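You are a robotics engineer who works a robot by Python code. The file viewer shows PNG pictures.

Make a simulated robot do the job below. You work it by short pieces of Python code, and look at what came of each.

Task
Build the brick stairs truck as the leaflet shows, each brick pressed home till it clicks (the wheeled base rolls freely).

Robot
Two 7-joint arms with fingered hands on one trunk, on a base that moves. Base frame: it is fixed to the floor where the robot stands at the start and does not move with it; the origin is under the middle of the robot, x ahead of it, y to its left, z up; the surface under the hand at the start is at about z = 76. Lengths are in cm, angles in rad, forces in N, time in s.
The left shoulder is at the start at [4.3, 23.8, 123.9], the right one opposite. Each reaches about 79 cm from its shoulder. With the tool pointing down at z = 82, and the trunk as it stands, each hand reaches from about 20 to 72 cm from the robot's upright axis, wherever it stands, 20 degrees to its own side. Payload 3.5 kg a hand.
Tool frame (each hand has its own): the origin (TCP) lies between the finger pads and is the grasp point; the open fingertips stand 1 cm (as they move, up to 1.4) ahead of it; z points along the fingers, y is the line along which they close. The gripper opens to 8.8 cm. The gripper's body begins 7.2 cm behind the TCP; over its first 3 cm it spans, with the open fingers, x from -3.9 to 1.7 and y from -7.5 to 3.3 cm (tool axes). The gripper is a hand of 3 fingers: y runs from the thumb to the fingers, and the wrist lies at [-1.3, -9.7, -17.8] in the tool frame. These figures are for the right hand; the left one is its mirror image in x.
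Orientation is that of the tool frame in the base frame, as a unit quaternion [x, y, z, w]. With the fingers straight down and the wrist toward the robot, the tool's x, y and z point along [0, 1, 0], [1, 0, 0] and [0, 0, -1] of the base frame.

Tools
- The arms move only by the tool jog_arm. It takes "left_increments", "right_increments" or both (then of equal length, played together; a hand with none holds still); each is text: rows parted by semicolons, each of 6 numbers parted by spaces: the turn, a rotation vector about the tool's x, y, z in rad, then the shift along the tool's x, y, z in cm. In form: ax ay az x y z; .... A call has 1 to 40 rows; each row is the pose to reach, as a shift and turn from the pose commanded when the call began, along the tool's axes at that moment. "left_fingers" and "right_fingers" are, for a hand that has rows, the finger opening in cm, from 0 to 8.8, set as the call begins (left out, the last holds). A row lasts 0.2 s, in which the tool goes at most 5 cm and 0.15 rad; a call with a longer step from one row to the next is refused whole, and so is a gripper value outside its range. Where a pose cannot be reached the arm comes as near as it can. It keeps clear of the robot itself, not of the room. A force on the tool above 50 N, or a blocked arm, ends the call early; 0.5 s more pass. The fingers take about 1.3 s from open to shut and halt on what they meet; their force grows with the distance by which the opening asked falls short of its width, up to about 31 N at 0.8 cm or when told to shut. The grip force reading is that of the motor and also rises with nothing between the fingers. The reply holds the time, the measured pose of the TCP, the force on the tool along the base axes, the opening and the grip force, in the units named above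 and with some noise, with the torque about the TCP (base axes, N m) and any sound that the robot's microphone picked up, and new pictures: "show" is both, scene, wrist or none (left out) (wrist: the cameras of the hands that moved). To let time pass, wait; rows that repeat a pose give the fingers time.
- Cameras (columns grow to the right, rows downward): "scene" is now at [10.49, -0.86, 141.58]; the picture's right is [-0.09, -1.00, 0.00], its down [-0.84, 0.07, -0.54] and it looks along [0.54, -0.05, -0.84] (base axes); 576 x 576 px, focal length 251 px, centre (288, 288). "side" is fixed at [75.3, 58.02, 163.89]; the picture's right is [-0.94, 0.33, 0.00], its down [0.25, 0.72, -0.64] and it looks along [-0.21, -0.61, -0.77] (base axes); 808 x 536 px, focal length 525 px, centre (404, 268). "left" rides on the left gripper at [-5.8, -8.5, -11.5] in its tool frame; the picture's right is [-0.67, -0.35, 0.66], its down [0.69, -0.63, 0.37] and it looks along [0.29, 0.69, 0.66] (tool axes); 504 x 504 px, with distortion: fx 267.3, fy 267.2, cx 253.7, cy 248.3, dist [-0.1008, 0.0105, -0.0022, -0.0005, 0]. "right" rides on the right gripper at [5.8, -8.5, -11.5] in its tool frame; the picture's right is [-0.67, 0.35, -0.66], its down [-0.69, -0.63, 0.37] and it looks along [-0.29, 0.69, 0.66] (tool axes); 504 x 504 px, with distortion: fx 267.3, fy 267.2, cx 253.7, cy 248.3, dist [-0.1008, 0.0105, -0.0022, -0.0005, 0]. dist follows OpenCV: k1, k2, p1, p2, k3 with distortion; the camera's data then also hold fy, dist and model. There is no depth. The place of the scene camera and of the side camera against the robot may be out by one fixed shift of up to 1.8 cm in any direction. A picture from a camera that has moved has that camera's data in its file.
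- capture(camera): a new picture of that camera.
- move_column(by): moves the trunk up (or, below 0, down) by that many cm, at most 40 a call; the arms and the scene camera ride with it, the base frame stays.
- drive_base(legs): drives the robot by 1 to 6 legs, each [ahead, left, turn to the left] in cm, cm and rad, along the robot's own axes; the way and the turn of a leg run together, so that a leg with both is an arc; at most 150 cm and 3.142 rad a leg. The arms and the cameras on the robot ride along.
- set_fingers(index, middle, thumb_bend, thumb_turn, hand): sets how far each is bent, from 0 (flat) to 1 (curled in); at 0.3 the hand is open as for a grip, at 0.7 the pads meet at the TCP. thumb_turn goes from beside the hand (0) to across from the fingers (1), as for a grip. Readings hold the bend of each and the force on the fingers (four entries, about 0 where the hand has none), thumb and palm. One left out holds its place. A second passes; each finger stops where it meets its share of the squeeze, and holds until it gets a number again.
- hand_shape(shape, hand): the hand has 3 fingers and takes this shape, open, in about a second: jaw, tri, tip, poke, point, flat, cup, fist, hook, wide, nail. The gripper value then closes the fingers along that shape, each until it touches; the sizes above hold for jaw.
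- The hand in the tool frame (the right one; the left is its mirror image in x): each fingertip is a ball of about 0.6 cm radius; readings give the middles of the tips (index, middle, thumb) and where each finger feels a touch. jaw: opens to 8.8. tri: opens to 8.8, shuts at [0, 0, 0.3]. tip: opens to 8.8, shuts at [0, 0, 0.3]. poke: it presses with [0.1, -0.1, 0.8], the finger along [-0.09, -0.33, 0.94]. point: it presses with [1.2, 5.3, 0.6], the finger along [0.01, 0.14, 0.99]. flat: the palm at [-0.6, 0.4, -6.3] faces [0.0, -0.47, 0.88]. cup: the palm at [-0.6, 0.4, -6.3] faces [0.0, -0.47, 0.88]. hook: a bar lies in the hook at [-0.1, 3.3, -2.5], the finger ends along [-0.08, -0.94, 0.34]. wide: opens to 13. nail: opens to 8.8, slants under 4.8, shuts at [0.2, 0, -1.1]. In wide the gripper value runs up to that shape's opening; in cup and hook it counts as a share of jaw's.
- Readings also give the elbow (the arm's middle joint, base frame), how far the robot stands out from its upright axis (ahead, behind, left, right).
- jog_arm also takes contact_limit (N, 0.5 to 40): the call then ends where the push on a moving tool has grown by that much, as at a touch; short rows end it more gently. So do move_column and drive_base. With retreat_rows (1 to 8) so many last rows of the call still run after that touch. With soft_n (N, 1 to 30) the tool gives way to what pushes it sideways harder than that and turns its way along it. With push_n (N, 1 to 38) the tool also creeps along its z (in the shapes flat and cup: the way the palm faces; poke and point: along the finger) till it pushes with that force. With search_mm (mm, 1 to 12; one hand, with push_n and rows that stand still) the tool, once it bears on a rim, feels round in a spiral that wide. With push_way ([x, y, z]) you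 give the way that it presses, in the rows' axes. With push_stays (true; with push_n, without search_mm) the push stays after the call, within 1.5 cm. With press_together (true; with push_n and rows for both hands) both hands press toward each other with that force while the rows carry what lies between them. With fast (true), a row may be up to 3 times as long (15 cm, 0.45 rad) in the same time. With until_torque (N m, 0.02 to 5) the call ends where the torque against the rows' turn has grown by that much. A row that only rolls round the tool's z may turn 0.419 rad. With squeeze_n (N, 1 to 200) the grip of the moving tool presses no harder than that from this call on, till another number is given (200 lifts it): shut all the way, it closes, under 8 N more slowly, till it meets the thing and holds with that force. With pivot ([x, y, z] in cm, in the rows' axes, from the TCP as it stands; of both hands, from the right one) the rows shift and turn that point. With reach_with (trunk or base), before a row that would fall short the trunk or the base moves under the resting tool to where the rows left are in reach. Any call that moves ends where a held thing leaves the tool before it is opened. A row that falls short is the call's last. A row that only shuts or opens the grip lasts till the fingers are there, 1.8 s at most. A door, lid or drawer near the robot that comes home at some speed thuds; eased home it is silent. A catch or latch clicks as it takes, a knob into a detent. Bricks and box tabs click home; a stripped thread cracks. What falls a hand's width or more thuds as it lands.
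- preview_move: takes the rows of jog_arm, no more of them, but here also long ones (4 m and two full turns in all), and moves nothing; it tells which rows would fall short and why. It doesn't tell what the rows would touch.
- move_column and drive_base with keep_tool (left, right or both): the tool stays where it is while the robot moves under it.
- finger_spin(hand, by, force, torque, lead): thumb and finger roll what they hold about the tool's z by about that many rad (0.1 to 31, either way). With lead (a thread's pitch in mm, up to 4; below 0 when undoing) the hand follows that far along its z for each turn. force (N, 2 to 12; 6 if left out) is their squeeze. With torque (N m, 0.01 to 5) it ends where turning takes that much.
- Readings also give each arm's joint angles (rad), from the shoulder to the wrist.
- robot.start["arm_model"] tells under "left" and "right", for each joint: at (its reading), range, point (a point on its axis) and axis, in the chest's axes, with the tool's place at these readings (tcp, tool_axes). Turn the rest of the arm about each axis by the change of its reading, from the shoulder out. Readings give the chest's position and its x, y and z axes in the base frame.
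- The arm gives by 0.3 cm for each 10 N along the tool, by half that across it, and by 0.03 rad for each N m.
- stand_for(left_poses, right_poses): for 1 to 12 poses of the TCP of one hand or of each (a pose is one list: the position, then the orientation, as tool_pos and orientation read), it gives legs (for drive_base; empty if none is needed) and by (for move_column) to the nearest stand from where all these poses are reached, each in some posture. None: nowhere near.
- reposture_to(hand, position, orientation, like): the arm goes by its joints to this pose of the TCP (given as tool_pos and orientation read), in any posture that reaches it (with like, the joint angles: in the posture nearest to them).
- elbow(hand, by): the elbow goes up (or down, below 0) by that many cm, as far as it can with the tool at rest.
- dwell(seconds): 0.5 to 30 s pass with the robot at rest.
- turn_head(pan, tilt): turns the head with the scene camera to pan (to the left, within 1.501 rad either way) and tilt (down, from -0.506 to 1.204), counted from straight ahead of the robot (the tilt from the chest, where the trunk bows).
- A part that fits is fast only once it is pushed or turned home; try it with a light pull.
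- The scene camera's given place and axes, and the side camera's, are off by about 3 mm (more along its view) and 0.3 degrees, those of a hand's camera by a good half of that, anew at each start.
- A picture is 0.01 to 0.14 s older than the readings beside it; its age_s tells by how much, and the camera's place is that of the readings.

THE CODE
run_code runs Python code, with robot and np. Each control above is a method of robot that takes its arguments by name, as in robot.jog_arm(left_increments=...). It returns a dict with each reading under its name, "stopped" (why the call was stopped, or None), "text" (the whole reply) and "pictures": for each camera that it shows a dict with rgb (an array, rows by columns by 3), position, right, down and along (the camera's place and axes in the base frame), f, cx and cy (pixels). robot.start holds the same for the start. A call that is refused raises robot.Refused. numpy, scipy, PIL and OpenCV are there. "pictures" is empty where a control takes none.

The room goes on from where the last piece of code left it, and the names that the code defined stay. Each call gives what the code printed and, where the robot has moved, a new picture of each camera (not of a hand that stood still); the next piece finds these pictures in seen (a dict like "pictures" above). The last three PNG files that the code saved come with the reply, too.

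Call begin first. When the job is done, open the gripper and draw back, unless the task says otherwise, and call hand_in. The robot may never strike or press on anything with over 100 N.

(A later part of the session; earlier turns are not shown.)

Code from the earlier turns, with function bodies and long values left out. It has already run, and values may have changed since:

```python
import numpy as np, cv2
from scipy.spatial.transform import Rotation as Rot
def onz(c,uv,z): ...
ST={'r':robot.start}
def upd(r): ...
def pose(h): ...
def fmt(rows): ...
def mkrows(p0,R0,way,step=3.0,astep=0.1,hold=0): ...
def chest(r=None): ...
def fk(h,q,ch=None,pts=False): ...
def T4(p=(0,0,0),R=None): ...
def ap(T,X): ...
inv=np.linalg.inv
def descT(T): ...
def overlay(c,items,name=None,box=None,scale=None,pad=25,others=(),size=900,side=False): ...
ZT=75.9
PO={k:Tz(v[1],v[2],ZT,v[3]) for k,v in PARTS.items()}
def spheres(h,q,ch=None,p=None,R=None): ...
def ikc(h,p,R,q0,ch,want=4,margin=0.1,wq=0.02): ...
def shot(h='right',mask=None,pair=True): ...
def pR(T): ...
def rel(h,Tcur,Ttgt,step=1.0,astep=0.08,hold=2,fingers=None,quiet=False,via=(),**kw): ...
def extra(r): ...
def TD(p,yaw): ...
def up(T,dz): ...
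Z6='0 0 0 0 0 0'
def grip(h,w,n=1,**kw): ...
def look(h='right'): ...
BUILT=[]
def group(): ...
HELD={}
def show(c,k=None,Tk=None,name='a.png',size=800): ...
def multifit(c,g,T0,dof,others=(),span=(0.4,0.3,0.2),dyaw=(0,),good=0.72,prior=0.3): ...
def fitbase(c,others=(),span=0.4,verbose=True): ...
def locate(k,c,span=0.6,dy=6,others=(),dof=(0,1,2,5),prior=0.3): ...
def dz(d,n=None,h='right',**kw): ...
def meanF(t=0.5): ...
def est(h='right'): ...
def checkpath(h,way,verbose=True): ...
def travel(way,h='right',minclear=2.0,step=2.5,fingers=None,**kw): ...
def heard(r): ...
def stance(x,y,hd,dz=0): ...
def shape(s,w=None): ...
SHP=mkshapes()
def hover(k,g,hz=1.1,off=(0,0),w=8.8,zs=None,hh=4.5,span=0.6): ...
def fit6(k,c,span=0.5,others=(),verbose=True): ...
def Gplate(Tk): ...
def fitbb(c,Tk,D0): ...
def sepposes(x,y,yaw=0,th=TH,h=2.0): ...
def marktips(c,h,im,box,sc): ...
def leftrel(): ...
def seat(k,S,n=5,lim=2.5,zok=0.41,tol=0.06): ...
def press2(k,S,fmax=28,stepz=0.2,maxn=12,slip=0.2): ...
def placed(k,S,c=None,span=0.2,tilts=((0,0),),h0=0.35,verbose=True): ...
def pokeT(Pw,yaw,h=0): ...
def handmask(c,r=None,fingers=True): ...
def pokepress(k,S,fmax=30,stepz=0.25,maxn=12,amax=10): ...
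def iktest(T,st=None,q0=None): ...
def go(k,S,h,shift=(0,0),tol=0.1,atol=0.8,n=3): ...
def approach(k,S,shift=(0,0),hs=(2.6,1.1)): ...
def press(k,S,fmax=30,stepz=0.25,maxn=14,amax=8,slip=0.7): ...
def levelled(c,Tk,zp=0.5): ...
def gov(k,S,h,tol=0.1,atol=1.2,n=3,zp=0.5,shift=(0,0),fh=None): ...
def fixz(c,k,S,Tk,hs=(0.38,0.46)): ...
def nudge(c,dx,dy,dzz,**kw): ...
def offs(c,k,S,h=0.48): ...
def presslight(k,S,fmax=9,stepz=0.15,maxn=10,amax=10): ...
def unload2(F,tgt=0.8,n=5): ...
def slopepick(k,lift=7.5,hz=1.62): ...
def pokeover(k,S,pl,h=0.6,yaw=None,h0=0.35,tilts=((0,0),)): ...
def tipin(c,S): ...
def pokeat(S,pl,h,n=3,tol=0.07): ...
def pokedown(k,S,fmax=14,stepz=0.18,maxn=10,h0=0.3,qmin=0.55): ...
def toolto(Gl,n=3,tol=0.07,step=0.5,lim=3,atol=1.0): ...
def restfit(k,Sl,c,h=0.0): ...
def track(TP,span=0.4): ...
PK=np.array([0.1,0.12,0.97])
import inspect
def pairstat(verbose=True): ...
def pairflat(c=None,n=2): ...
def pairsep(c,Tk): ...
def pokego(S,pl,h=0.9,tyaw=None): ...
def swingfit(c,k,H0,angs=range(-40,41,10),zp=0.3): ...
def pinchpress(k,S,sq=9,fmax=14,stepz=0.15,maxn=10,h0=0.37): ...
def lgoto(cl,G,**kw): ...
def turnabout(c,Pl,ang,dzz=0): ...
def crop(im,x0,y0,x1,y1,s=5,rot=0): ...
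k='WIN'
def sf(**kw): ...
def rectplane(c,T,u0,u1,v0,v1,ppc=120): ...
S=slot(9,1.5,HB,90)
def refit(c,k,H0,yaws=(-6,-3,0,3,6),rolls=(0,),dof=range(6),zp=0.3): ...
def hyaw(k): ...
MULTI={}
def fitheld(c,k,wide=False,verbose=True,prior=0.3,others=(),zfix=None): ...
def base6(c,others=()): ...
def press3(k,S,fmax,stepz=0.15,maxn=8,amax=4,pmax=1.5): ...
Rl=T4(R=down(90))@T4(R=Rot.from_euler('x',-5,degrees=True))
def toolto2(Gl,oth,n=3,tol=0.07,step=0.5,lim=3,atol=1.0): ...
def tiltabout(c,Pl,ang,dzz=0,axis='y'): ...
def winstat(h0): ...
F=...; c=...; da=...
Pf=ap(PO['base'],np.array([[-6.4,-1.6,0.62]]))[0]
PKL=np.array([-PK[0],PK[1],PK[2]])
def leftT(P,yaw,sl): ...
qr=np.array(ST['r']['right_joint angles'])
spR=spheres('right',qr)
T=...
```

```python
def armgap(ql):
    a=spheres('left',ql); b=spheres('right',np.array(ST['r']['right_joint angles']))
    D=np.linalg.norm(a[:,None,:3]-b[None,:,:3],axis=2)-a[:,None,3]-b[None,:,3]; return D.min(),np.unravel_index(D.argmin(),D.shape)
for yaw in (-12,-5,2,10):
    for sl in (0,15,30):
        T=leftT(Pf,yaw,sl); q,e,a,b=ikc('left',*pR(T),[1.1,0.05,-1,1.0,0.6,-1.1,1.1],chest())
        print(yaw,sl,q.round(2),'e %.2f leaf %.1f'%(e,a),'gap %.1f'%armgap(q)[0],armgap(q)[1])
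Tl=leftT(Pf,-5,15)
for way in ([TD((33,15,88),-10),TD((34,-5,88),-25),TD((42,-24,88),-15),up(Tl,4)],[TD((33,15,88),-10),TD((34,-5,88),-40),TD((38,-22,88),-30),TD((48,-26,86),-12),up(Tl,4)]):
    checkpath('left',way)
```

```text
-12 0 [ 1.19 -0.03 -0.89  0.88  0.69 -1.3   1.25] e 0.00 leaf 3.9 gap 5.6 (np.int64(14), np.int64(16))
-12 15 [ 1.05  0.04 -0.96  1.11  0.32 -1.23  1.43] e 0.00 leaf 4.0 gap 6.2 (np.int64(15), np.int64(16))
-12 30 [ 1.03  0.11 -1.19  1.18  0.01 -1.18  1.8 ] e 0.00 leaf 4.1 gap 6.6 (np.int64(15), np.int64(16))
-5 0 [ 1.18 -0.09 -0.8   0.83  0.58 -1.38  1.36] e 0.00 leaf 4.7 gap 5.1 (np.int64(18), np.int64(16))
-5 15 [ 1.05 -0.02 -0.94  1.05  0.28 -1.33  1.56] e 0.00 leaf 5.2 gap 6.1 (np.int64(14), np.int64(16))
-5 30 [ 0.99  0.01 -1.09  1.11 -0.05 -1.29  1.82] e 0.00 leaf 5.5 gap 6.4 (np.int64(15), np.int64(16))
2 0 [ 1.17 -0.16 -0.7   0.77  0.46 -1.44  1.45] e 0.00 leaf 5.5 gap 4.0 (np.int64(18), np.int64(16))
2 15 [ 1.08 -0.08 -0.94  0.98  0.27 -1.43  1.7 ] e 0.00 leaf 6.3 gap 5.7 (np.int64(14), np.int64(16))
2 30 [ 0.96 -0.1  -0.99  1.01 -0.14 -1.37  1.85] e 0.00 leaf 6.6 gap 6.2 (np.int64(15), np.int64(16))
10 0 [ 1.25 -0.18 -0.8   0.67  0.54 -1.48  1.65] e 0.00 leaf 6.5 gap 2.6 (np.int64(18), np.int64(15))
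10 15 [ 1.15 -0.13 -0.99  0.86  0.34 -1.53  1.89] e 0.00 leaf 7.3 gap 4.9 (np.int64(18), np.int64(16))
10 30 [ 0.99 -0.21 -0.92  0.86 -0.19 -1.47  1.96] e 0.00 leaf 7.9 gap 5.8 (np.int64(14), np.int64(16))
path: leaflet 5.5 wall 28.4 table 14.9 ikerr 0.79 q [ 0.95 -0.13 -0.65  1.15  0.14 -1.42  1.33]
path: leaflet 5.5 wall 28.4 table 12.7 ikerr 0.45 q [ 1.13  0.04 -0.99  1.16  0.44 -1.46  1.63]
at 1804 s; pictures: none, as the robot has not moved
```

```python
r=upd(robot.hand_shape(shape='poke',hand='left'))
def pv(h,way):
    p0,R0=pose(h); rows=mkrows(p0,R0,[pR(T) for T in way],step=2.5)
    r=robot.preview_move(**{h+'_increments':fmt(rows)}); return len(rows),r['text'][:200]
W=[[TD((34,15,86),-15),TD((35,-5,85),-40),TD((38,-22,86),-35),TD((48,-26,86),-12),up(Tl,4)],
   [TD((34,15,88),-20),TD((35,-5,88),-50),TD((38,-22,88),-40),TD((48,-27,86),-18),up(Tl,4)],
   [TD((35,15,88),-10),TD((36,-5,88),-30),TD((38,-20,88),-35),TD((46,-26,86),-22),up(Tl,4)]]
for way in W:
    checkpath('left',way)
    try: print(pv('left',way))
    except Exception as e: print('err',e)
```

```text
path: leaflet 5.5 wall 28.4 table 14.9 ikerr 0.00 q [ 1.43  0.16 -1.44  1.17  0.77 -1.37  1.96]
(32, 'every row is in reach\nleft fingertips at the last pose, as now bent (base frame): [[56.7, -24.7, 84.3], [55.6, -23.6, 87.9], [55.7, -25.5, 87.6]]')
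path: leaflet 5.5 wall 28.4 table 14.9 ikerr 0.00 q [ 1.44  0.16 -1.46  1.17  0.78 -1.37  1.97]
(32, 'every row is in reach\nleft fingertips at the last pose, as now bent (base frame): [[56.7, -24.7, 84.3], [55.6, -23.6, 87.9], [55.7, -25.5, 87.6]]')
path: leaflet 5.5 wall 28.4 table 14.9 ikerr 0.00 q [ 1.42  0.16 -1.43  1.17  0.76 -1.38  1.95]
(33, 'every row is in reach\nleft fingertips at the last pose, as now bent (base frame): [[56.7, -24.7, 84.3], [55.6, -23.6, 87.9], [55.7, -25.5, 87.6]]')
at 1805 s; pictures: scene, left, side
```

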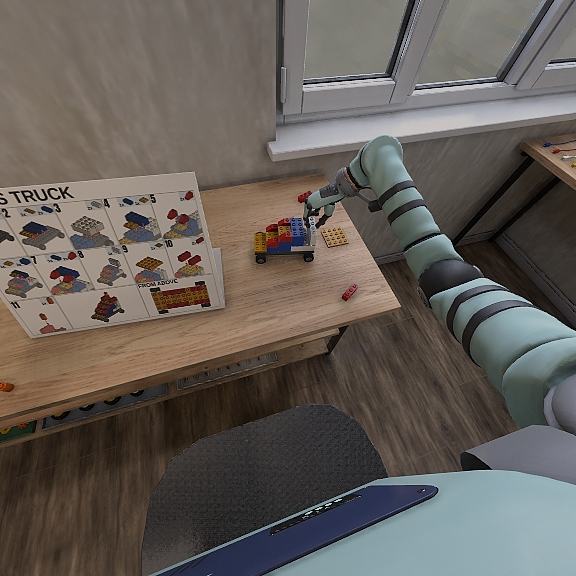

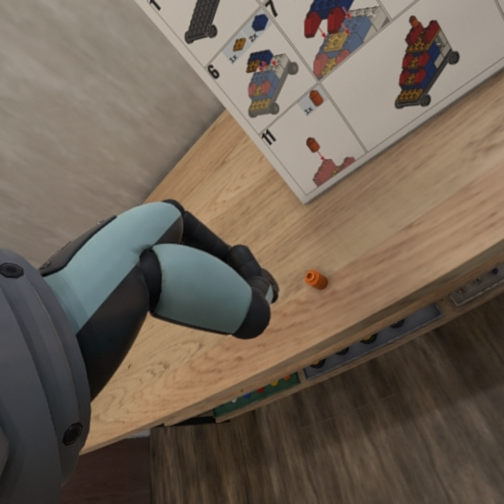

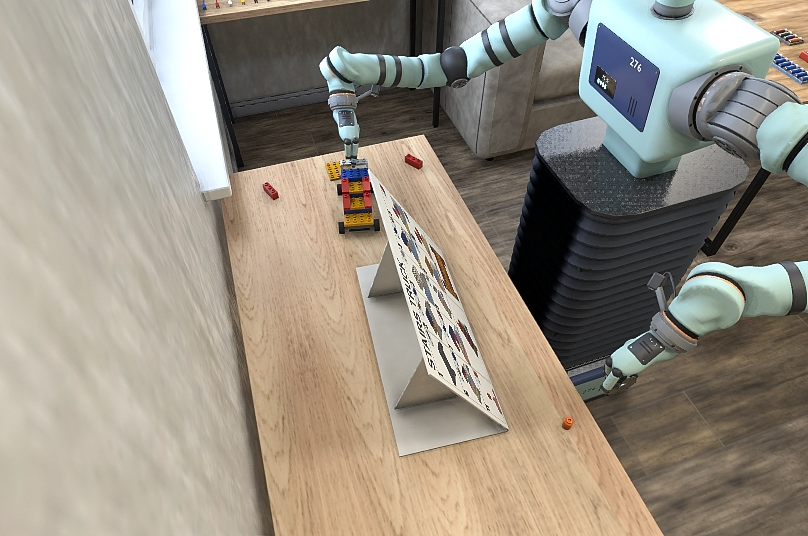

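```python
r=grip('right',2.1,3); F=meanF(); r=dz(-1,3); r=dz(-1.5,2)
c,T,dp,da=placed(k,S,h0=0.3,tilts=((0,0),)); Tw=inv(PO['base'])@T
r=travel(W[0][:3],h='left'); print(armgap(np.array(r['left_joint angles'])))
r=travel(W[0][3:],h='left'); print(armgap(np.array(r['left_joint angles'])), r['right_tool_pos'])
cl=shot('left'); 
gl=group()+[(SHP['win'],Tw)]
Tb,q=multifit(cl,gl,PO['base'],(0,1,2,5),span=(0.6,0.6,0.4)); print(descT(Tb),q,descT(PO['base']))
overlay(cl,[(s_,Tb@T_) for s_,T_ in gl],'a.png',pad=25,size=750,side=True)
print(ap(inv(Tb)@cl['tool'],PKL[None]))
```

```text
F [-0.12, -0.07, -0.09] M [0.0, 0.0, 0.01] fingers [0.1, 0.0, 0.0, 0.1, 0.0, 0.0] 
  placed WIN [ 0.058 -0.026  0.388] [0.33 0.49 0.35] q 0.78 0.64
path: leaflet 7.4 wall 46.6 table 17.5 ikerr 0.00 q [ 1.31  0.44 -1.37  1.94  1.04 -1.54  1.69]
travel -> [38.1, -21.78, 85.93] F [0.7, 0.3, 0.5] q [ 0.89  0.26 -0.98  1.96  0.95 -1.87  1.39] clear [11.4, 16.0, 46.5, 12.5] 
(np.float64(14.707735250107124), (np.int64(16), np.int64(16)))
path: leaflet 5.5 wall 28.4 table 13.7 ikerr 0.00 q [ 1.13  0.05 -0.99  1.18  0.45 -1.47  1.63]
travel -> [56.89, -24.52, 84.67] F [0.2, -0.8, 0.3] q [ 1.13  0.06 -0.98  1.2   0.46 -1.49  1.63] clear [5.4, 13.0, 28.1, 15.2] 
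(np.float64(6.516161728068855), (np.int64(15), np.int64(16))) [55.34, -38.61, 87.68]
p=[ 57.147 -30.961  79.235] yaw=-103.14 pitch=0.00 roll=0.00 0.6054786471571204 p=[ 57.05  -31.167  79.017] yaw=-103.06 pitch=0.00 roll=0.00
[[-6.111 -1.339  4.543]]
at 1818 s; pictures: scene, right, left, side, a.png
```

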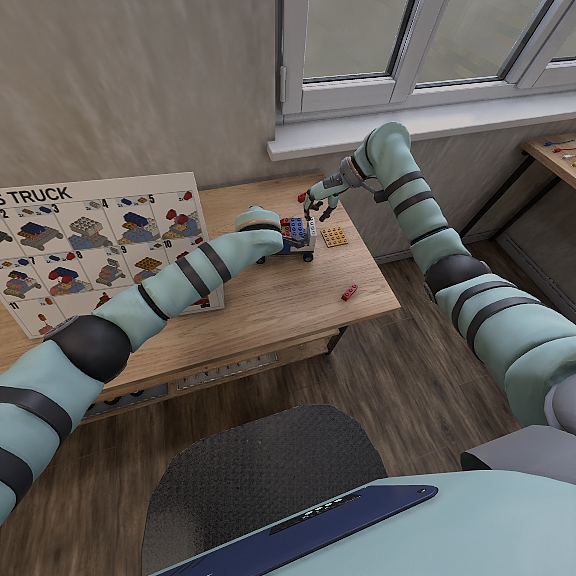

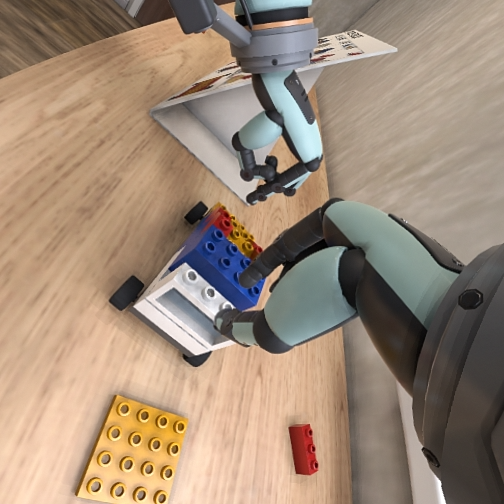

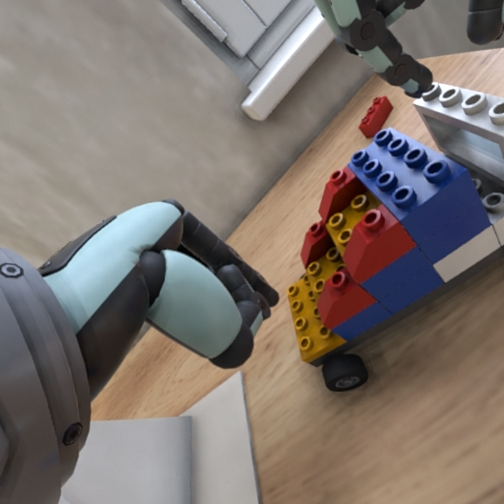

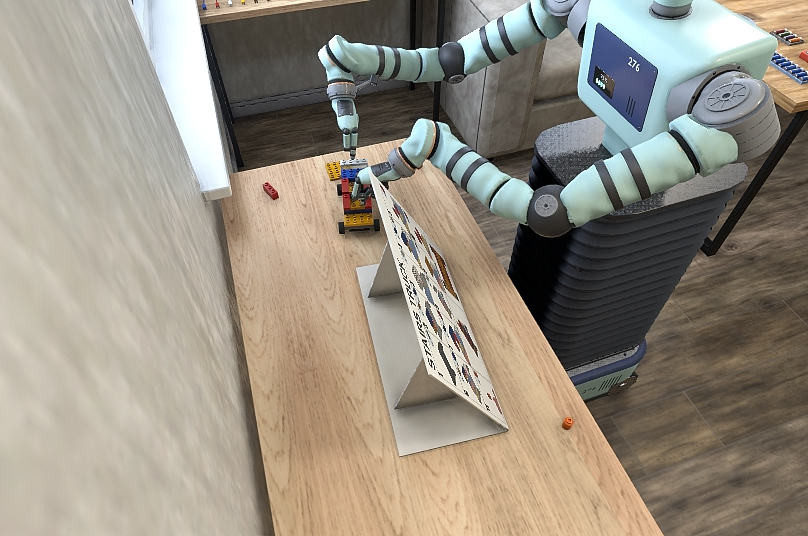

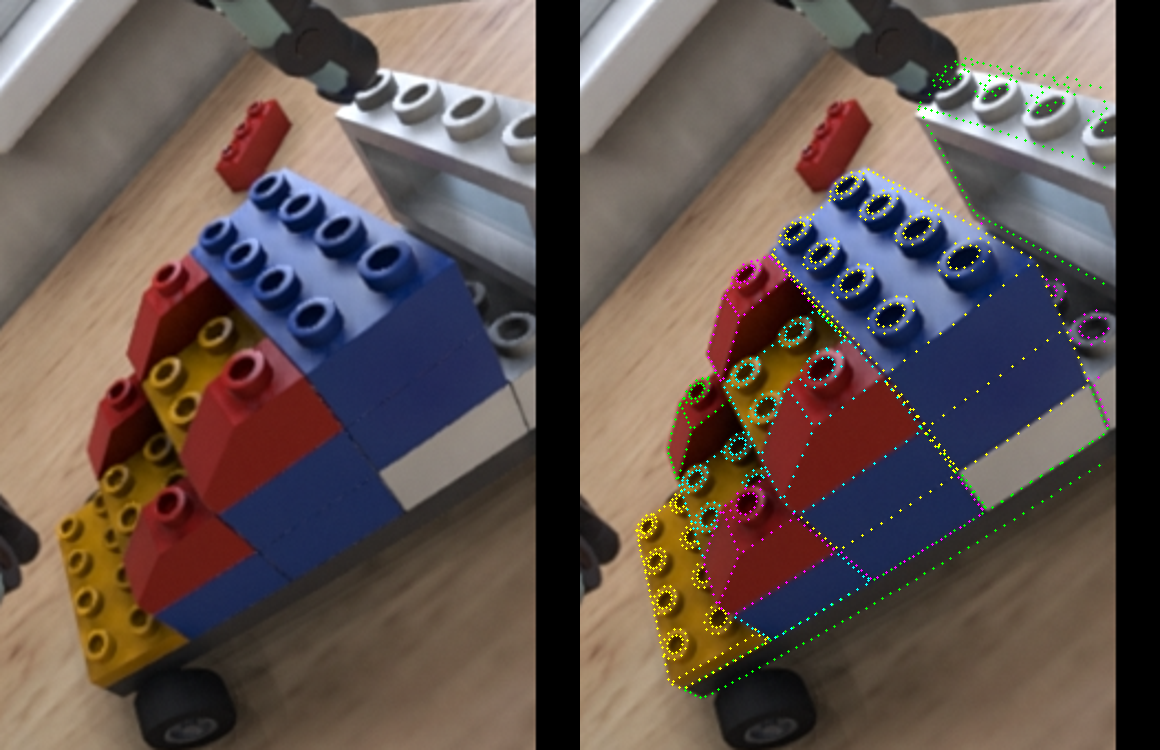

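```python
def meanL():
    r=upd(robot.jog_arm(left_increments='; '.join([Z6]*3))); F=r['left_mean force']; print('  FL',F,r['left_finger forces'],r.get('left_touch'),extra(r)); return F
TbL=Tb
for hh in (1.8,0.9):
    t=ap(inv(TbL)@cl['tool'],PKL[None])[0]; d=TbL[:3,:3]@(np.array([-6.4,-1.6,0.62+hh])-t)
    r=rel('left',cl['tool'],T4(d)@cl['tool'],step=0.6,quiet=True,contact_limit=3); assert not r['stopped']
    cl=shot('left'); TbL,q=multifit(cl,gl,TbL,(0,1,2,5),span=(0.4,0.4,0.3)); print(q,ap(inv(TbL)@cl['tool'],PKL[None]), ap(inv(TbL)@cl['tool'],np.array(r['left_fingertips'][:1])))
t=ap(inv(TbL)@cl['tool'],PKL[None])[0]; d=TbL[:3,:3]@(np.array([-6.4,-1.6,t[2]])-t)
r=rel('left',cl['tool'],T4(d+[0,0,-1.4])@cl['tool'],via=[T4(d)@cl['tool']],step=0.12,quiet=True,contact_limit=2.5); print(r['stopped'])
FL=meanL()
cl=shot('left'); TbL,q=multifit(cl,gl,TbL,(0,1,2,5),span=(0.4,0.4,0.3)); print(q,ap(inv(TbL)@cl['tool'],PKL[None]))
```

```text
0.5907133887672446 [[-6.181 -1.706  2.315]] [[-6.037 -2.012  2.943]]
0.5815724105254559 [[-6.424 -1.603  1.516]] [[-6.28  -1.908  2.145]]
  >> ["stopped in row 11 (left hand): the force on the tool changed by as much as was asked; the commanded pose now lies on the row's line, as far along as the tool got"]
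stopped in row 11 (left hand): the force on the tool changed by as much as was asked; the commanded pose now lies on the row's line, as far along as the tool got
  FL [0.11, 0.14, -0.19] [0.1, 0.0, 0.0, 0.0, 0.0, 0.1] None []
0.5543183664378278 [[-6.287 -1.591  0.621]]
at 1824 s; pictures: scene, left, side
```

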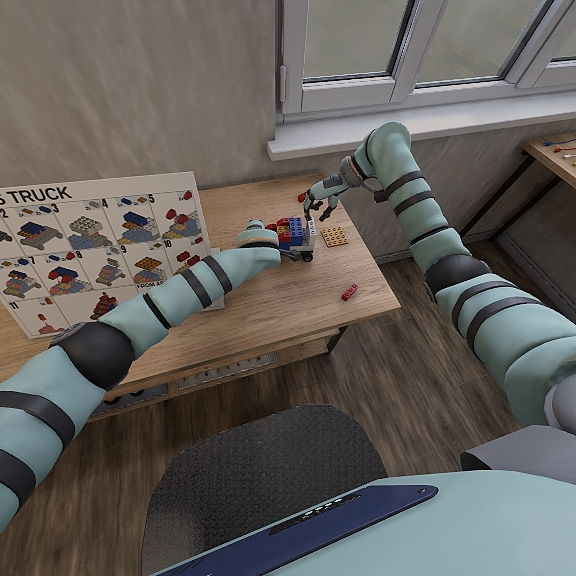

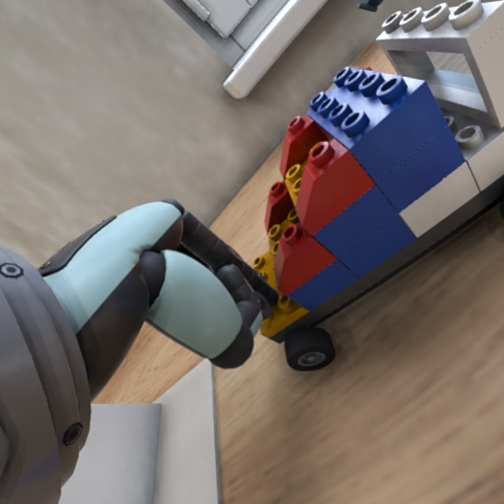

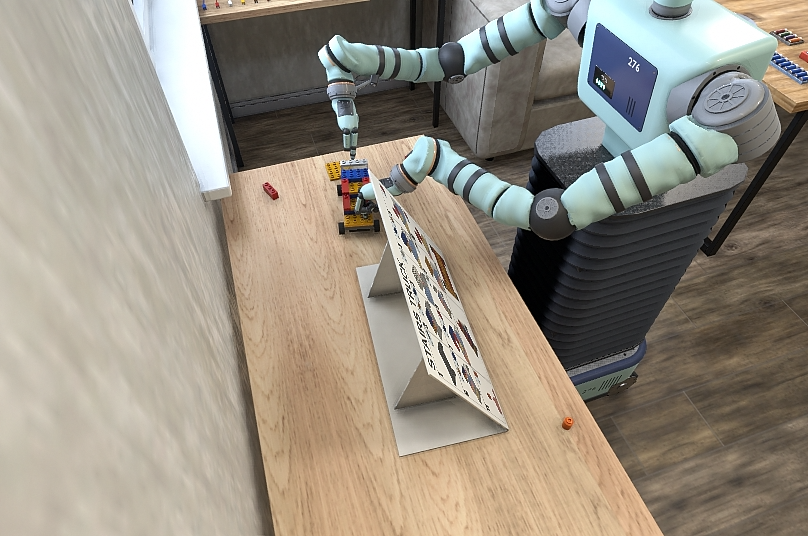

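```python
def ldz(d):
    T=est('left'); return rel('left',T,T4((0,0,-d))@T,step=0.15,quiet=True)
for i in range(5):
    ldz(0.15); FL=meanL()
    if FL[2]>5: break
c,T,dp,da=placed(k,S,h0=0.3,tilts=((0,0),)); Tw=inv(PO['base'])@T
top=(Tw@T4((0,0,3.8)))[:3,3]; top[2]-=0.06; top[0]-=0.04; print(top)
Gl=T4(top)@T4(R=Rot.from_matrix(S[:3,:3]))@T4((0,0.03,0.5))@Rl
c=toolto2(up(Gl,1.0),[(SHP['win'],Tw)],n=1,tol=0.1)
c=toolto2(Gl,[(SHP['win'],Tw)],n=3,tol=0.07)
c,T,dp,da=placed(k,S,h0=0.3,tilts=((0,0),)); print((inv(c['tool'])@T@T4((0,0,3.8)))[:3,3]); show(c,k,T); FL=meanL()
```

```text
FL [0.34, -0.33, 2.44] [2.5, 0.0, 0.1, 0.0, 0.0, 0.0] [[-0.32, 0.26, 0.91], None, None] []
  FL [-0.34, -0.12, 6.47] [6.5, 0.0, 0.1, 0.0, 0.0, 0.0] [[-0.4, 0.31, 0.93], None, None] []
  placed WIN [ 0.046 -0.023  0.357] [0.18 0.51 0.19] q 0.81 0.66
[ 7.24  -0.035  5.997]
   toolto [ 0.108  0.569 -1.202] [-0.6  0.5  0.4] q 0.65
   toolto [ 0.038 -0.051 -0.034] [ 0.2  0.2 -0.1] q 0.63
   toolto [ 0.038 -0.05  -1.034] [ 0.2  0.2 -0.1] q 0.63
   toolto [ 0.089 -0.094 -0.071] [-0.  -0.3 -0.1] q 0.64
   toolto [-0.16  -0.233  0.022] [0.  0.2 0.4] q 0.64
   toolto [-0.02   0.021  0.01 ] [-0.1  0.1 -0.1] q 0.59
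  placed WIN [ 0.023 -0.004  0.285] [0.26 0.25 0.11] q 0.83 0.63
[ 0.011 -0.052  0.503]
  FL [4.37, -0.98, 6.91] [11.4, 0.0, 0.0, 0.0, 0.1, 0.1] [[-0.29, -0.63, 0.44], None, None] []
at 1834 s; pictures: scene, right, side, a.png
```

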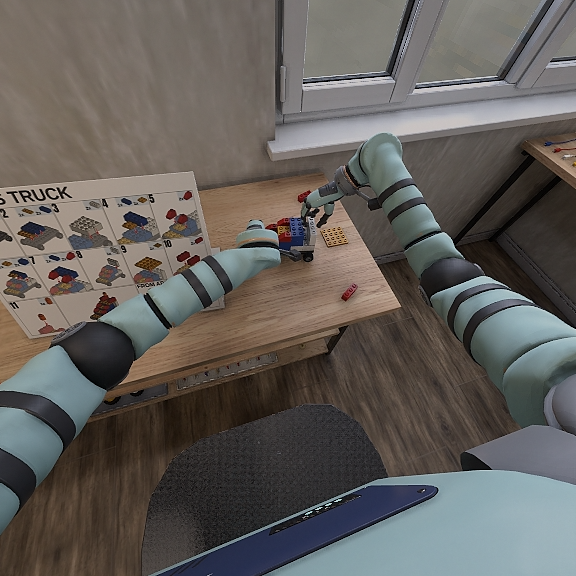

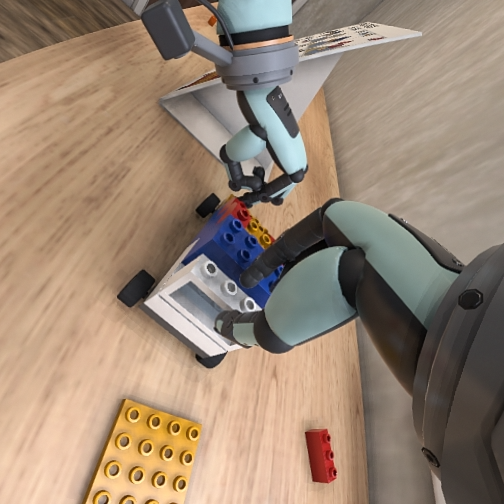

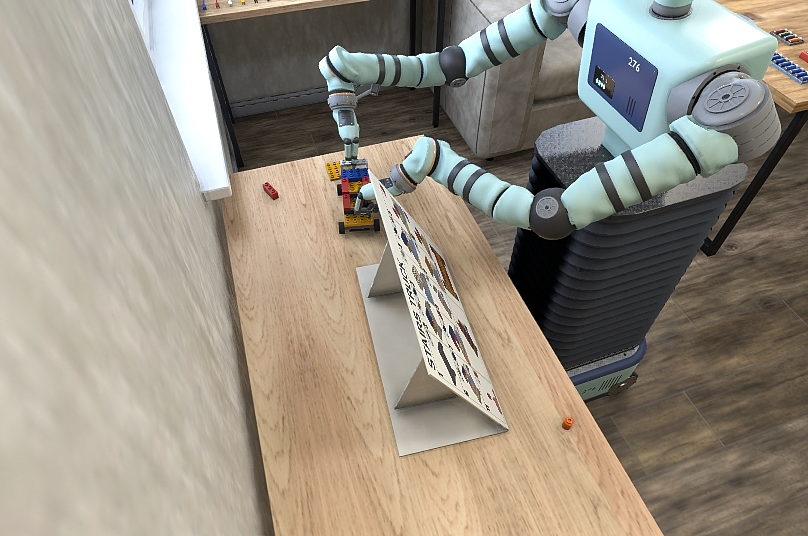

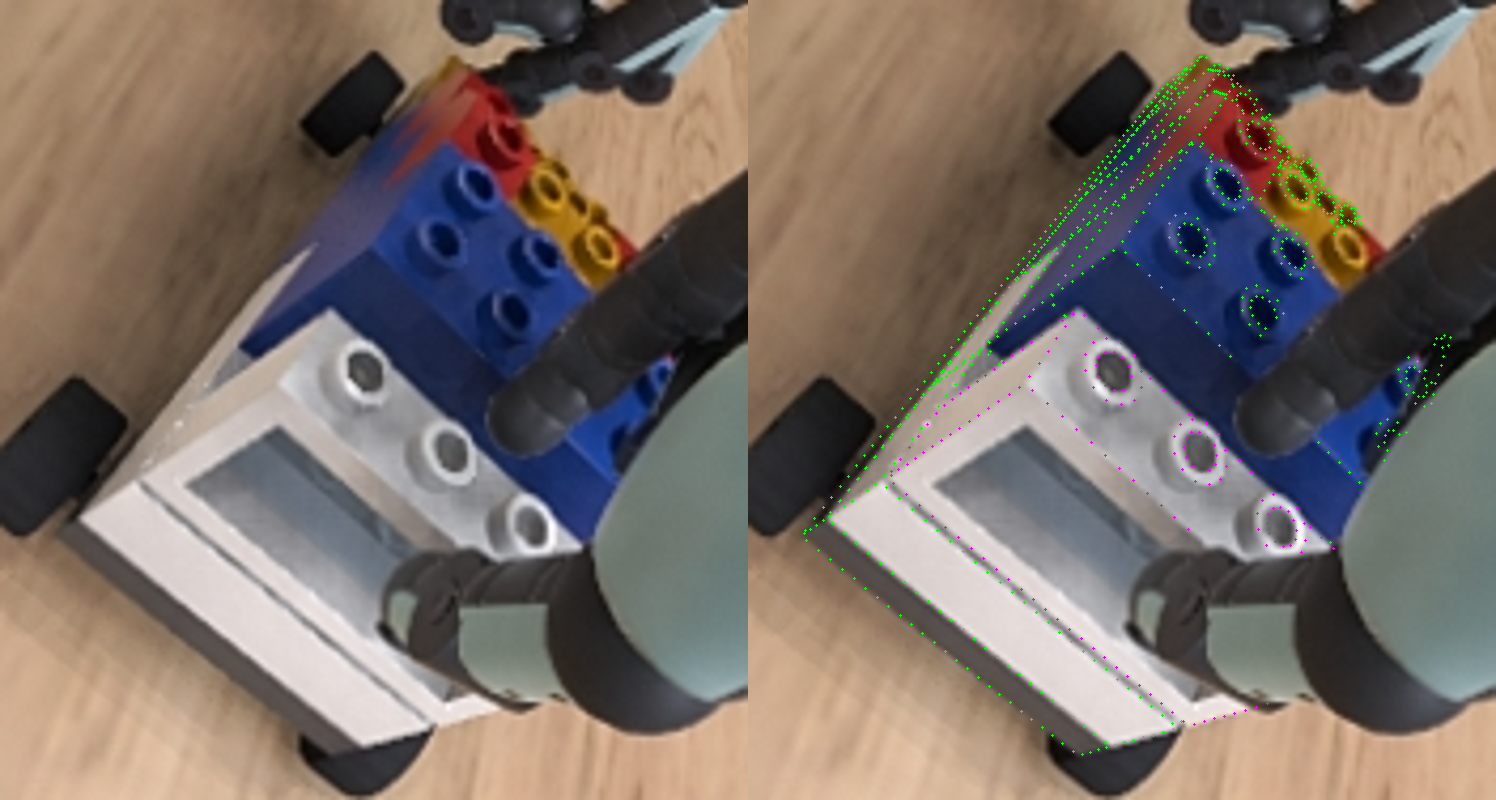

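```python
T=est('left'); rel('left',T,T4((0.13,-0.03,0))@T,step=0.15,quiet=True); FL=meanL()
r=grip('right',0,6,squeeze_n=12); ok=heard(r); F=meanF(); print(ST['r']['right_width'],ST['r'].get('right_touch'))
c,T,dp,da,e=winstat(0.28)
for i in range(8):
    dx=float(np.clip(-np.radians(da[1])*3.8*0.7,-0.15,0.15)) if abs(da[1])>1 else 0
    r=nudge(c,dx,0,-0.2); ok|=heard(r); F=meanF(); ok|=heard(ST['r']); print('   left',ST['r'].get('left_ft_force'))
    c,T,dp,da,e=winstat(max(0.03,min(0.3,dp[2]-0.1)) if not ok else 0.02)
    if ok or F[2]>18 or abs(da[1])>5 or abs(e[1])>1.5: break
print(ok); show(c,k,T)
```

```text
FL [-1.79, 0.63, 6.91] [12.7, 0.0, 0.0, 0.0, 0.1, 0.1] [[-0.32, -0.79, 0.29], None, None] []
  F [-1.3, -0.44, 6.49] M [-0.07, -0.01, -0.04] fingers [8.9, 0.0, 0.0, 0.0, 14.0, 0.1] 
1.12 [[-0.32, 0.77, 0.74], None, [-0.24, -0.72, 0.59]]
  placed WIN [ 0.038 -0.015  0.285] [ 0.72 -1.52  0.19] q 0.81 0.65
      truck ypr [-103.    -0.1   -0.1] q 0.64 [ 57.022 -31.279  79.012] 1.12 [[-0.32, 0.77, 0.74], None, [-0.24, -0.72, 0.59]]
  F [-0.94, -0.06, 9.19] M [-0.03, 0.0, -0.01] fingers [9.8, 0.0, 0.0, 0.0, 14.1, 0.0] 
   left [-2.2, 2.1, 6.3]
  placed WIN [0.022 0.002 0.249] [ 0.34 -0.89  0.12] q 0.77 0.65
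      truck ypr [-103.    -0.    -0.1] q 0.65 [ 57.025 -31.269  79.02 ] 1.11 [[-0.27, 0.84, 0.78], None, [-0.21, -0.66, 0.61]]
  >> ['heard: click']
  F [0.18, -0.82, 11.15] M [-0.02, 0.01, -0.02] fingers [10.4, 0.1, 0.0, 0.0, 13.2, 0.0] 
   left [-2.2, 1.1, 6.2]
  placed WIN [ 0.018 -0.001  0.141] [0.34 0.21 0.33] q 0.70 0.60
      truck ypr [-103.    -0.1   -0.1] q 0.60 [ 57.013 -31.263  79.009] 1.11 [[-0.25, 0.84, 0.78], None, [-0.15, -0.66, 0.58]]
True
at 1841 s; pictures: scene, right, side, a.png
```

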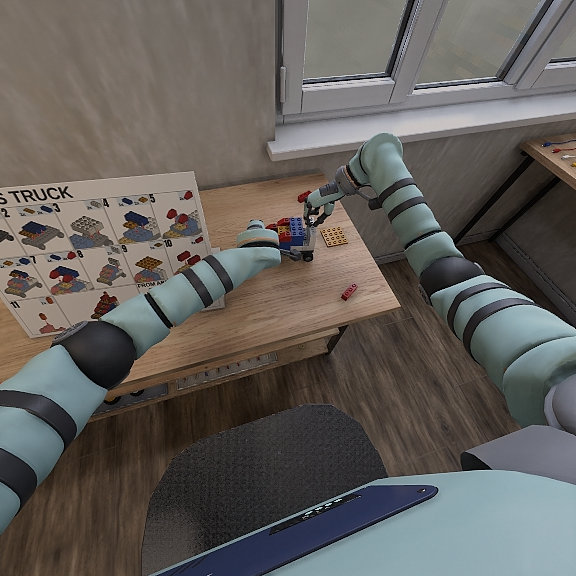

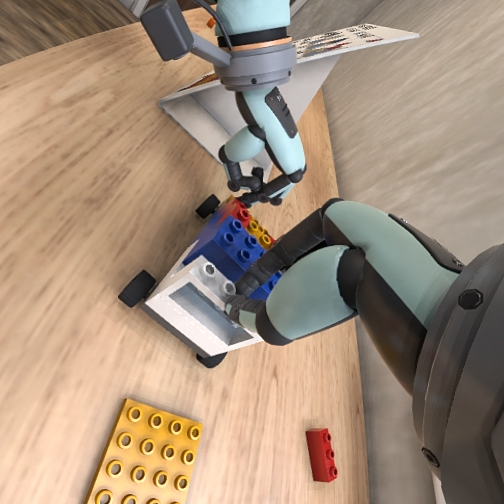

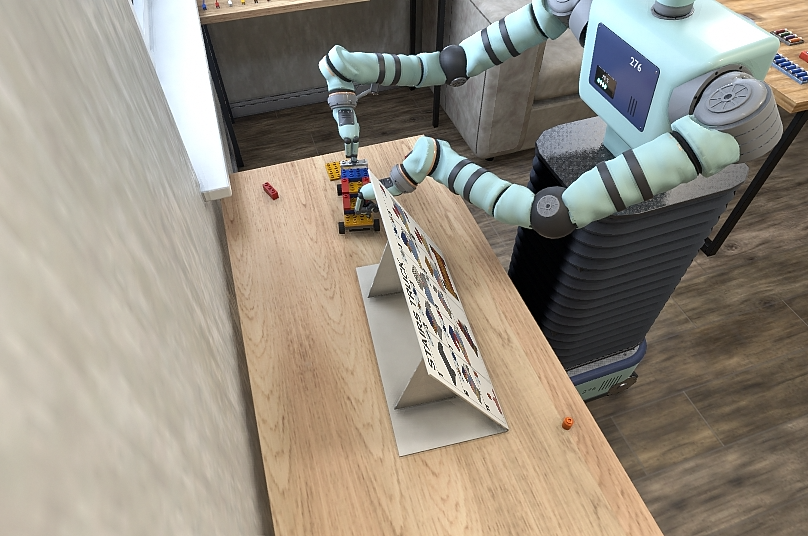

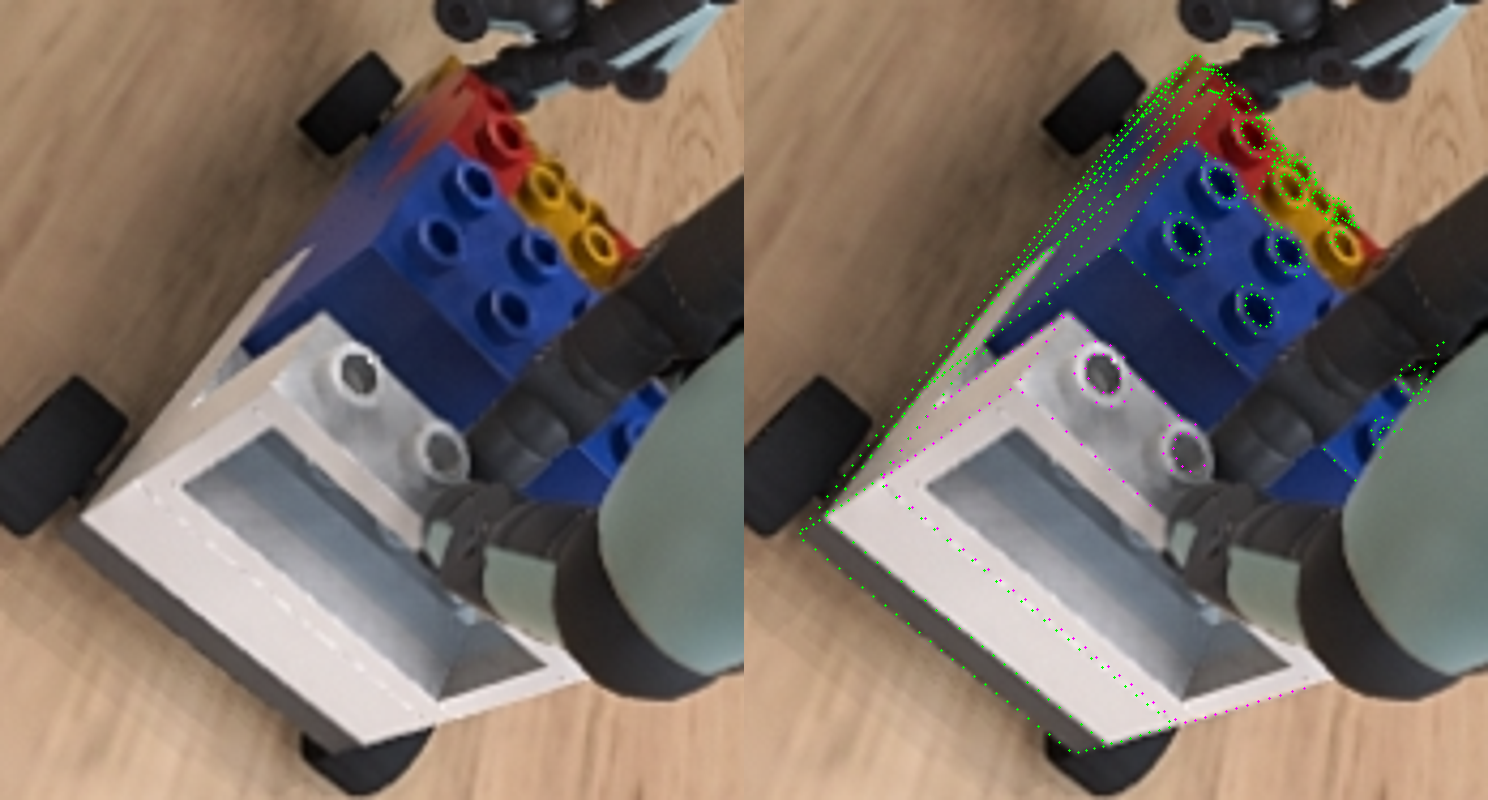

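```python
r=nudge(c,0,0,-0.12); heard(r); F=meanF()
F=unload2(F,tgt=3,n=2)
r=grip('right',2.1,3); heard(r); F=meanF(); r=dz(-1,3); r=dz(-2,2)
c,T,dp,da=placed(k,S,h0=0.03,tilts=((0,0),)); 
BUILT.append((k,S)); PO[k]=PO['base']@S; HELD.pop(k,None); MULTI.pop(k,None)
ldz(-0.3); ldz(-1.0); T=est('left'); r=rel('left',T,up(T,3.5),step=1,quiet=True)
cl=shot('left'); TbL,q=multifit(cl,group(),TbL,(0,1,2,5),span=(0.4,0.4,0.3)); overlay(cl,[(s_,TbL@T_) for s_,T_ in group()],'h.png',pad=25,size=750,side=True)
r=travel([W[0][3],W[0][2],W[0][1],W[0][0],TD((33,28,88),0)],h='left')
c=look(); fitbase(c); locate('YP44',c,span=1.0); locate('R1',c); overlay(c,[(SHP['p44'],PO['YP44'])],'a.png',pad=25,size=500,side=True)
```

```text
F [-1.96, 0.2, 11.44] M [-0.04, 0.04, 0.05] fingers [11.0, 0.1, 0.0, 0.0, 13.7, 0.0] 
  F [-2.09, 1.19, 3.19] M [0.0, 0.06, 0.04] fingers [8.9, 0.0, 0.0, 0.1, 10.3, 0.0] 
  F [-0.7, 0.61, 3.78] M [-0.02, -0.02, 0.04] fingers [9.1, 0.1, 0.0, 0.1, 10.4, 0.0] 
  F [-0.26, -0.24, -0.1] M [0.0, -0.02, 0.02] fingers [0.0, 0.0, 0.0, 0.0, 0.1, 0.0] 
  placed WIN [ 0.048 -0.02   0.204] [0.23 0.44 0.52] q 0.71 0.62
path: leaflet 7.1 wall 32.1 table 12.8 ikerr 0.00 q [-0.33  0.96  0.41  2.29  1.32 -1.43  0.73]
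travel -> [32.85, 28.01, 87.94] F [0.7, 0.2, 0.2] q [-0.77  1.57  0.43  2.27  1.03 -0.77  1.08] clear [14.5, 16.0, 51.2, 50.0] 
base p=[ 56.927 -31.238  78.842] yaw=-102.99 pitch=0.00 roll=0.00 q 0.64 moved [-0.105  0.088 -0.049]
YP44 p=[ 57.347 -45.372  75.598] yaw=-1.45 pitch=0.00 roll=0.00 q 0.58 moved [-0.345 -0.033 -0.249] -7.41
R1 p=[ 75.257 -44.099  75.69 ] yaw=109.31 pitch=0.00 roll=0.00 q 0.82 moved [-0.327  0.199 -0.157] -0.44
at 1862 s; pictures: scene, right, left, side, h.png, a.png
```

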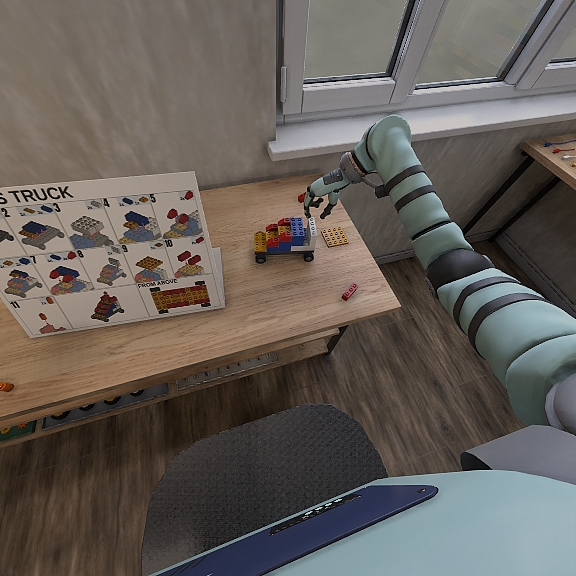

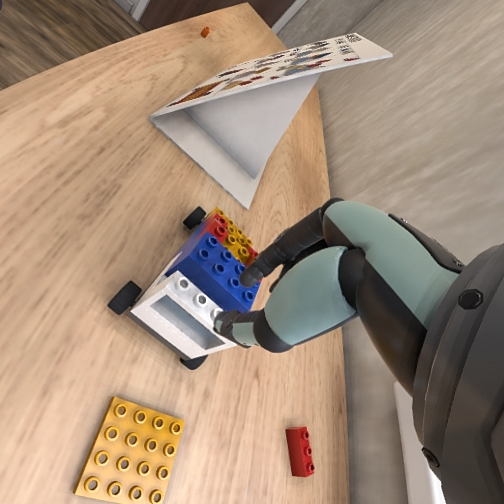

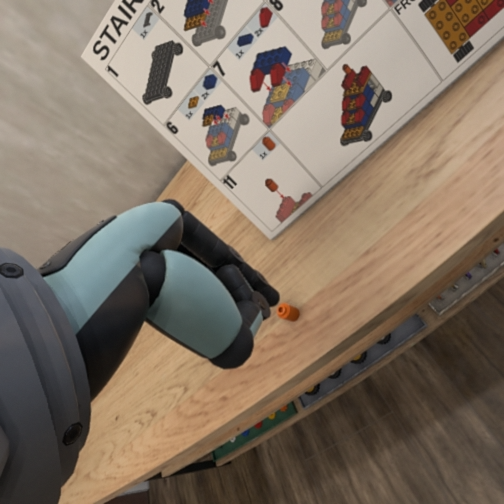

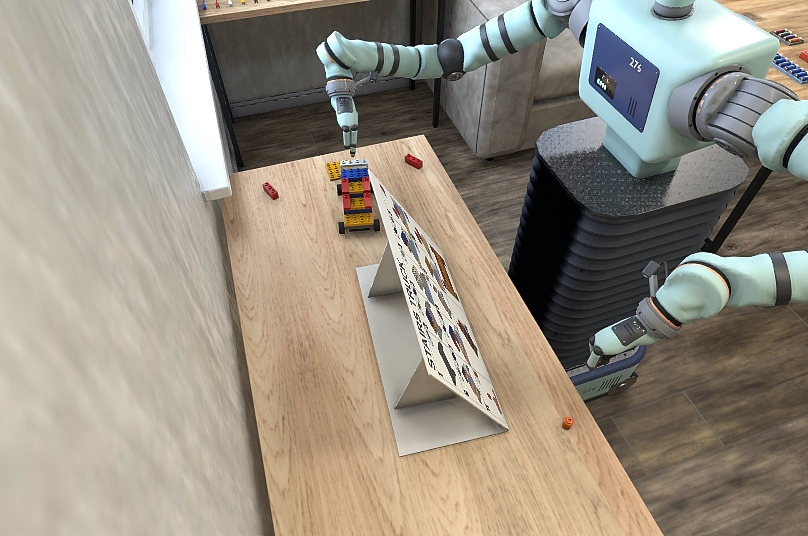

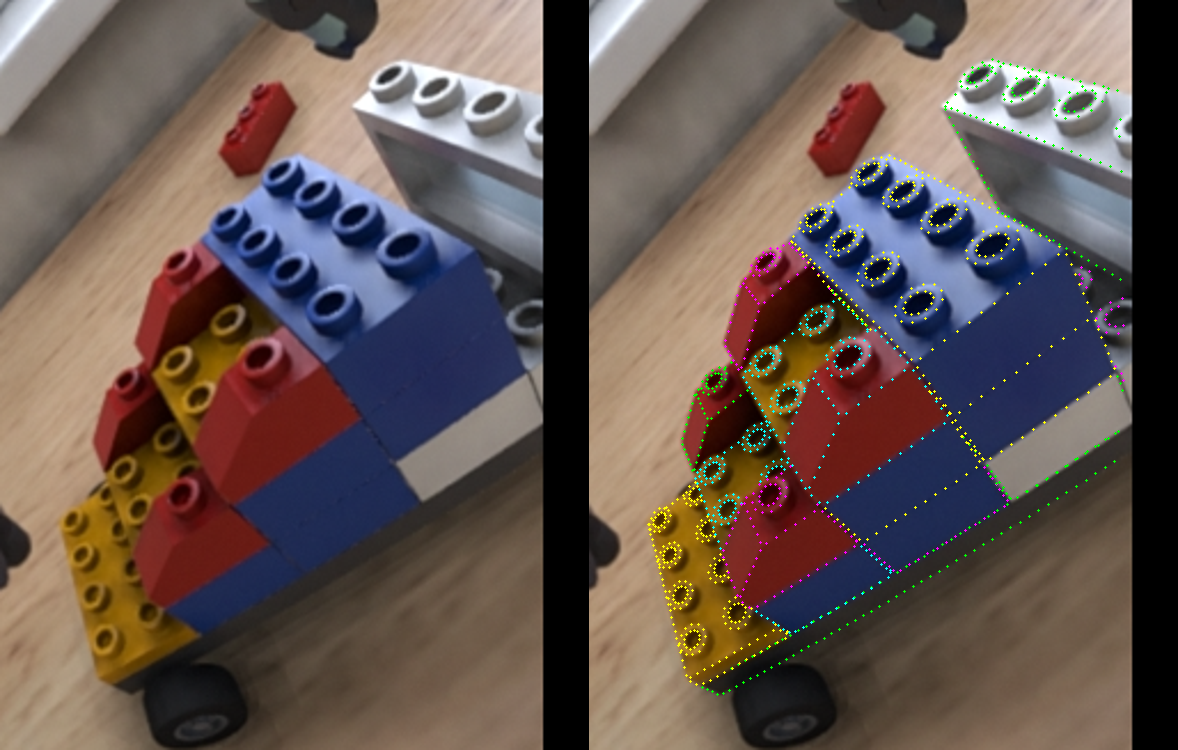

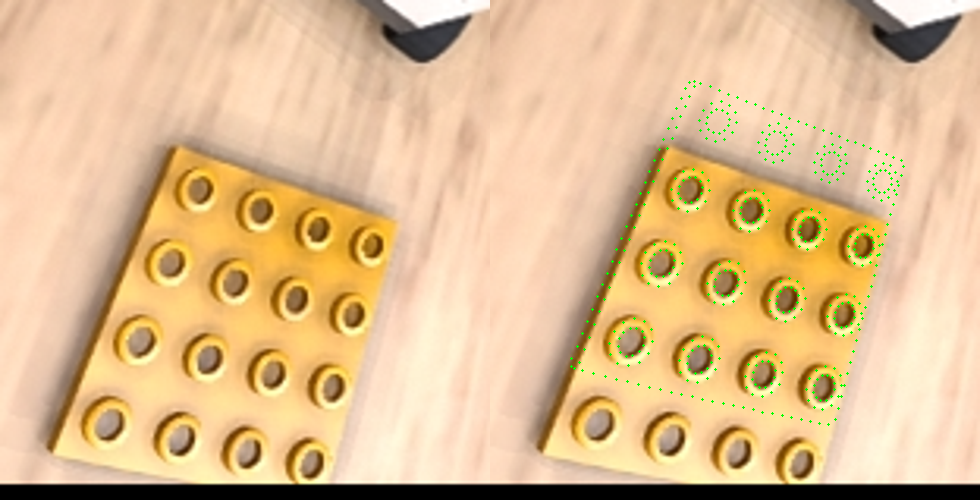

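```python
k='YP44'; PO[k]=PO[k]@T4((0,-1.6,0)); PO[k][2,3]=ZT
r=dz(-2,2); shape('tri',8.4)
c=hover(k,0,hz=0.8,w=8.4,zs=91,hh=5)
cs=seen['scene']; print(onz(cs,(400,307),ZT), descT(PO['R2']))
for T in [TD((50,-50,77),-3),TD((40,-51,77),-20),TD((33.4,-53.2,76.5),-45),TD((33.4,-53.2,88),-45)]: iktest(T,q0=ST['r']['right_joint angles'])
```

```text
path: leaflet 19.9 wall 26.7 table 14.5 ikerr 0.00 q [ 0.6   0.62 -0.15  1.48  0.92 -1.45  0.7 ]
travel -> [57.24, -46.79, 81.85] F [-0.4, 0.2, 0.5] q [ 0.59  0.61 -0.13  1.5   0.91 -1.47  0.7 ] clear [24.7, 18.0, 26.8, 14.7] 
YP44 p=[ 57.305 -46.96   75.847] yaw=-1.46 pitch=0.00 roll=0.00 q 0.72 moved [-0.002  0.011  0.   ] -0.01
[ 30.437 -54.951  75.847] p=[ 38.696 -43.279  75.847] yaw=-58.76 pitch=0.00 roll=0.00
   None yaw -3 [ 0.34  0.79 -0.23  1.67  0.9  -1.25  0.79] e 0.00 leaf 28.7 wall 34.0
   None yaw -20 [ 0.07  0.95 -0.27  2.04  0.74 -1.41  1.4 ] e 0.00 leaf 30.0 wall 44.3
   None yaw -45 [-0.08  0.94 -0.27  2.18  0.7  -1.75  1.97] e 0.00 leaf 31.4 wall 51.9
   None yaw -45 [-0.02  1.03  0.    2.41  1.2  -2.19  2.12] e 0.08 leaf 33.8 wall 51.9
at 1869 s; pictures: scene, right, side, h.png
```

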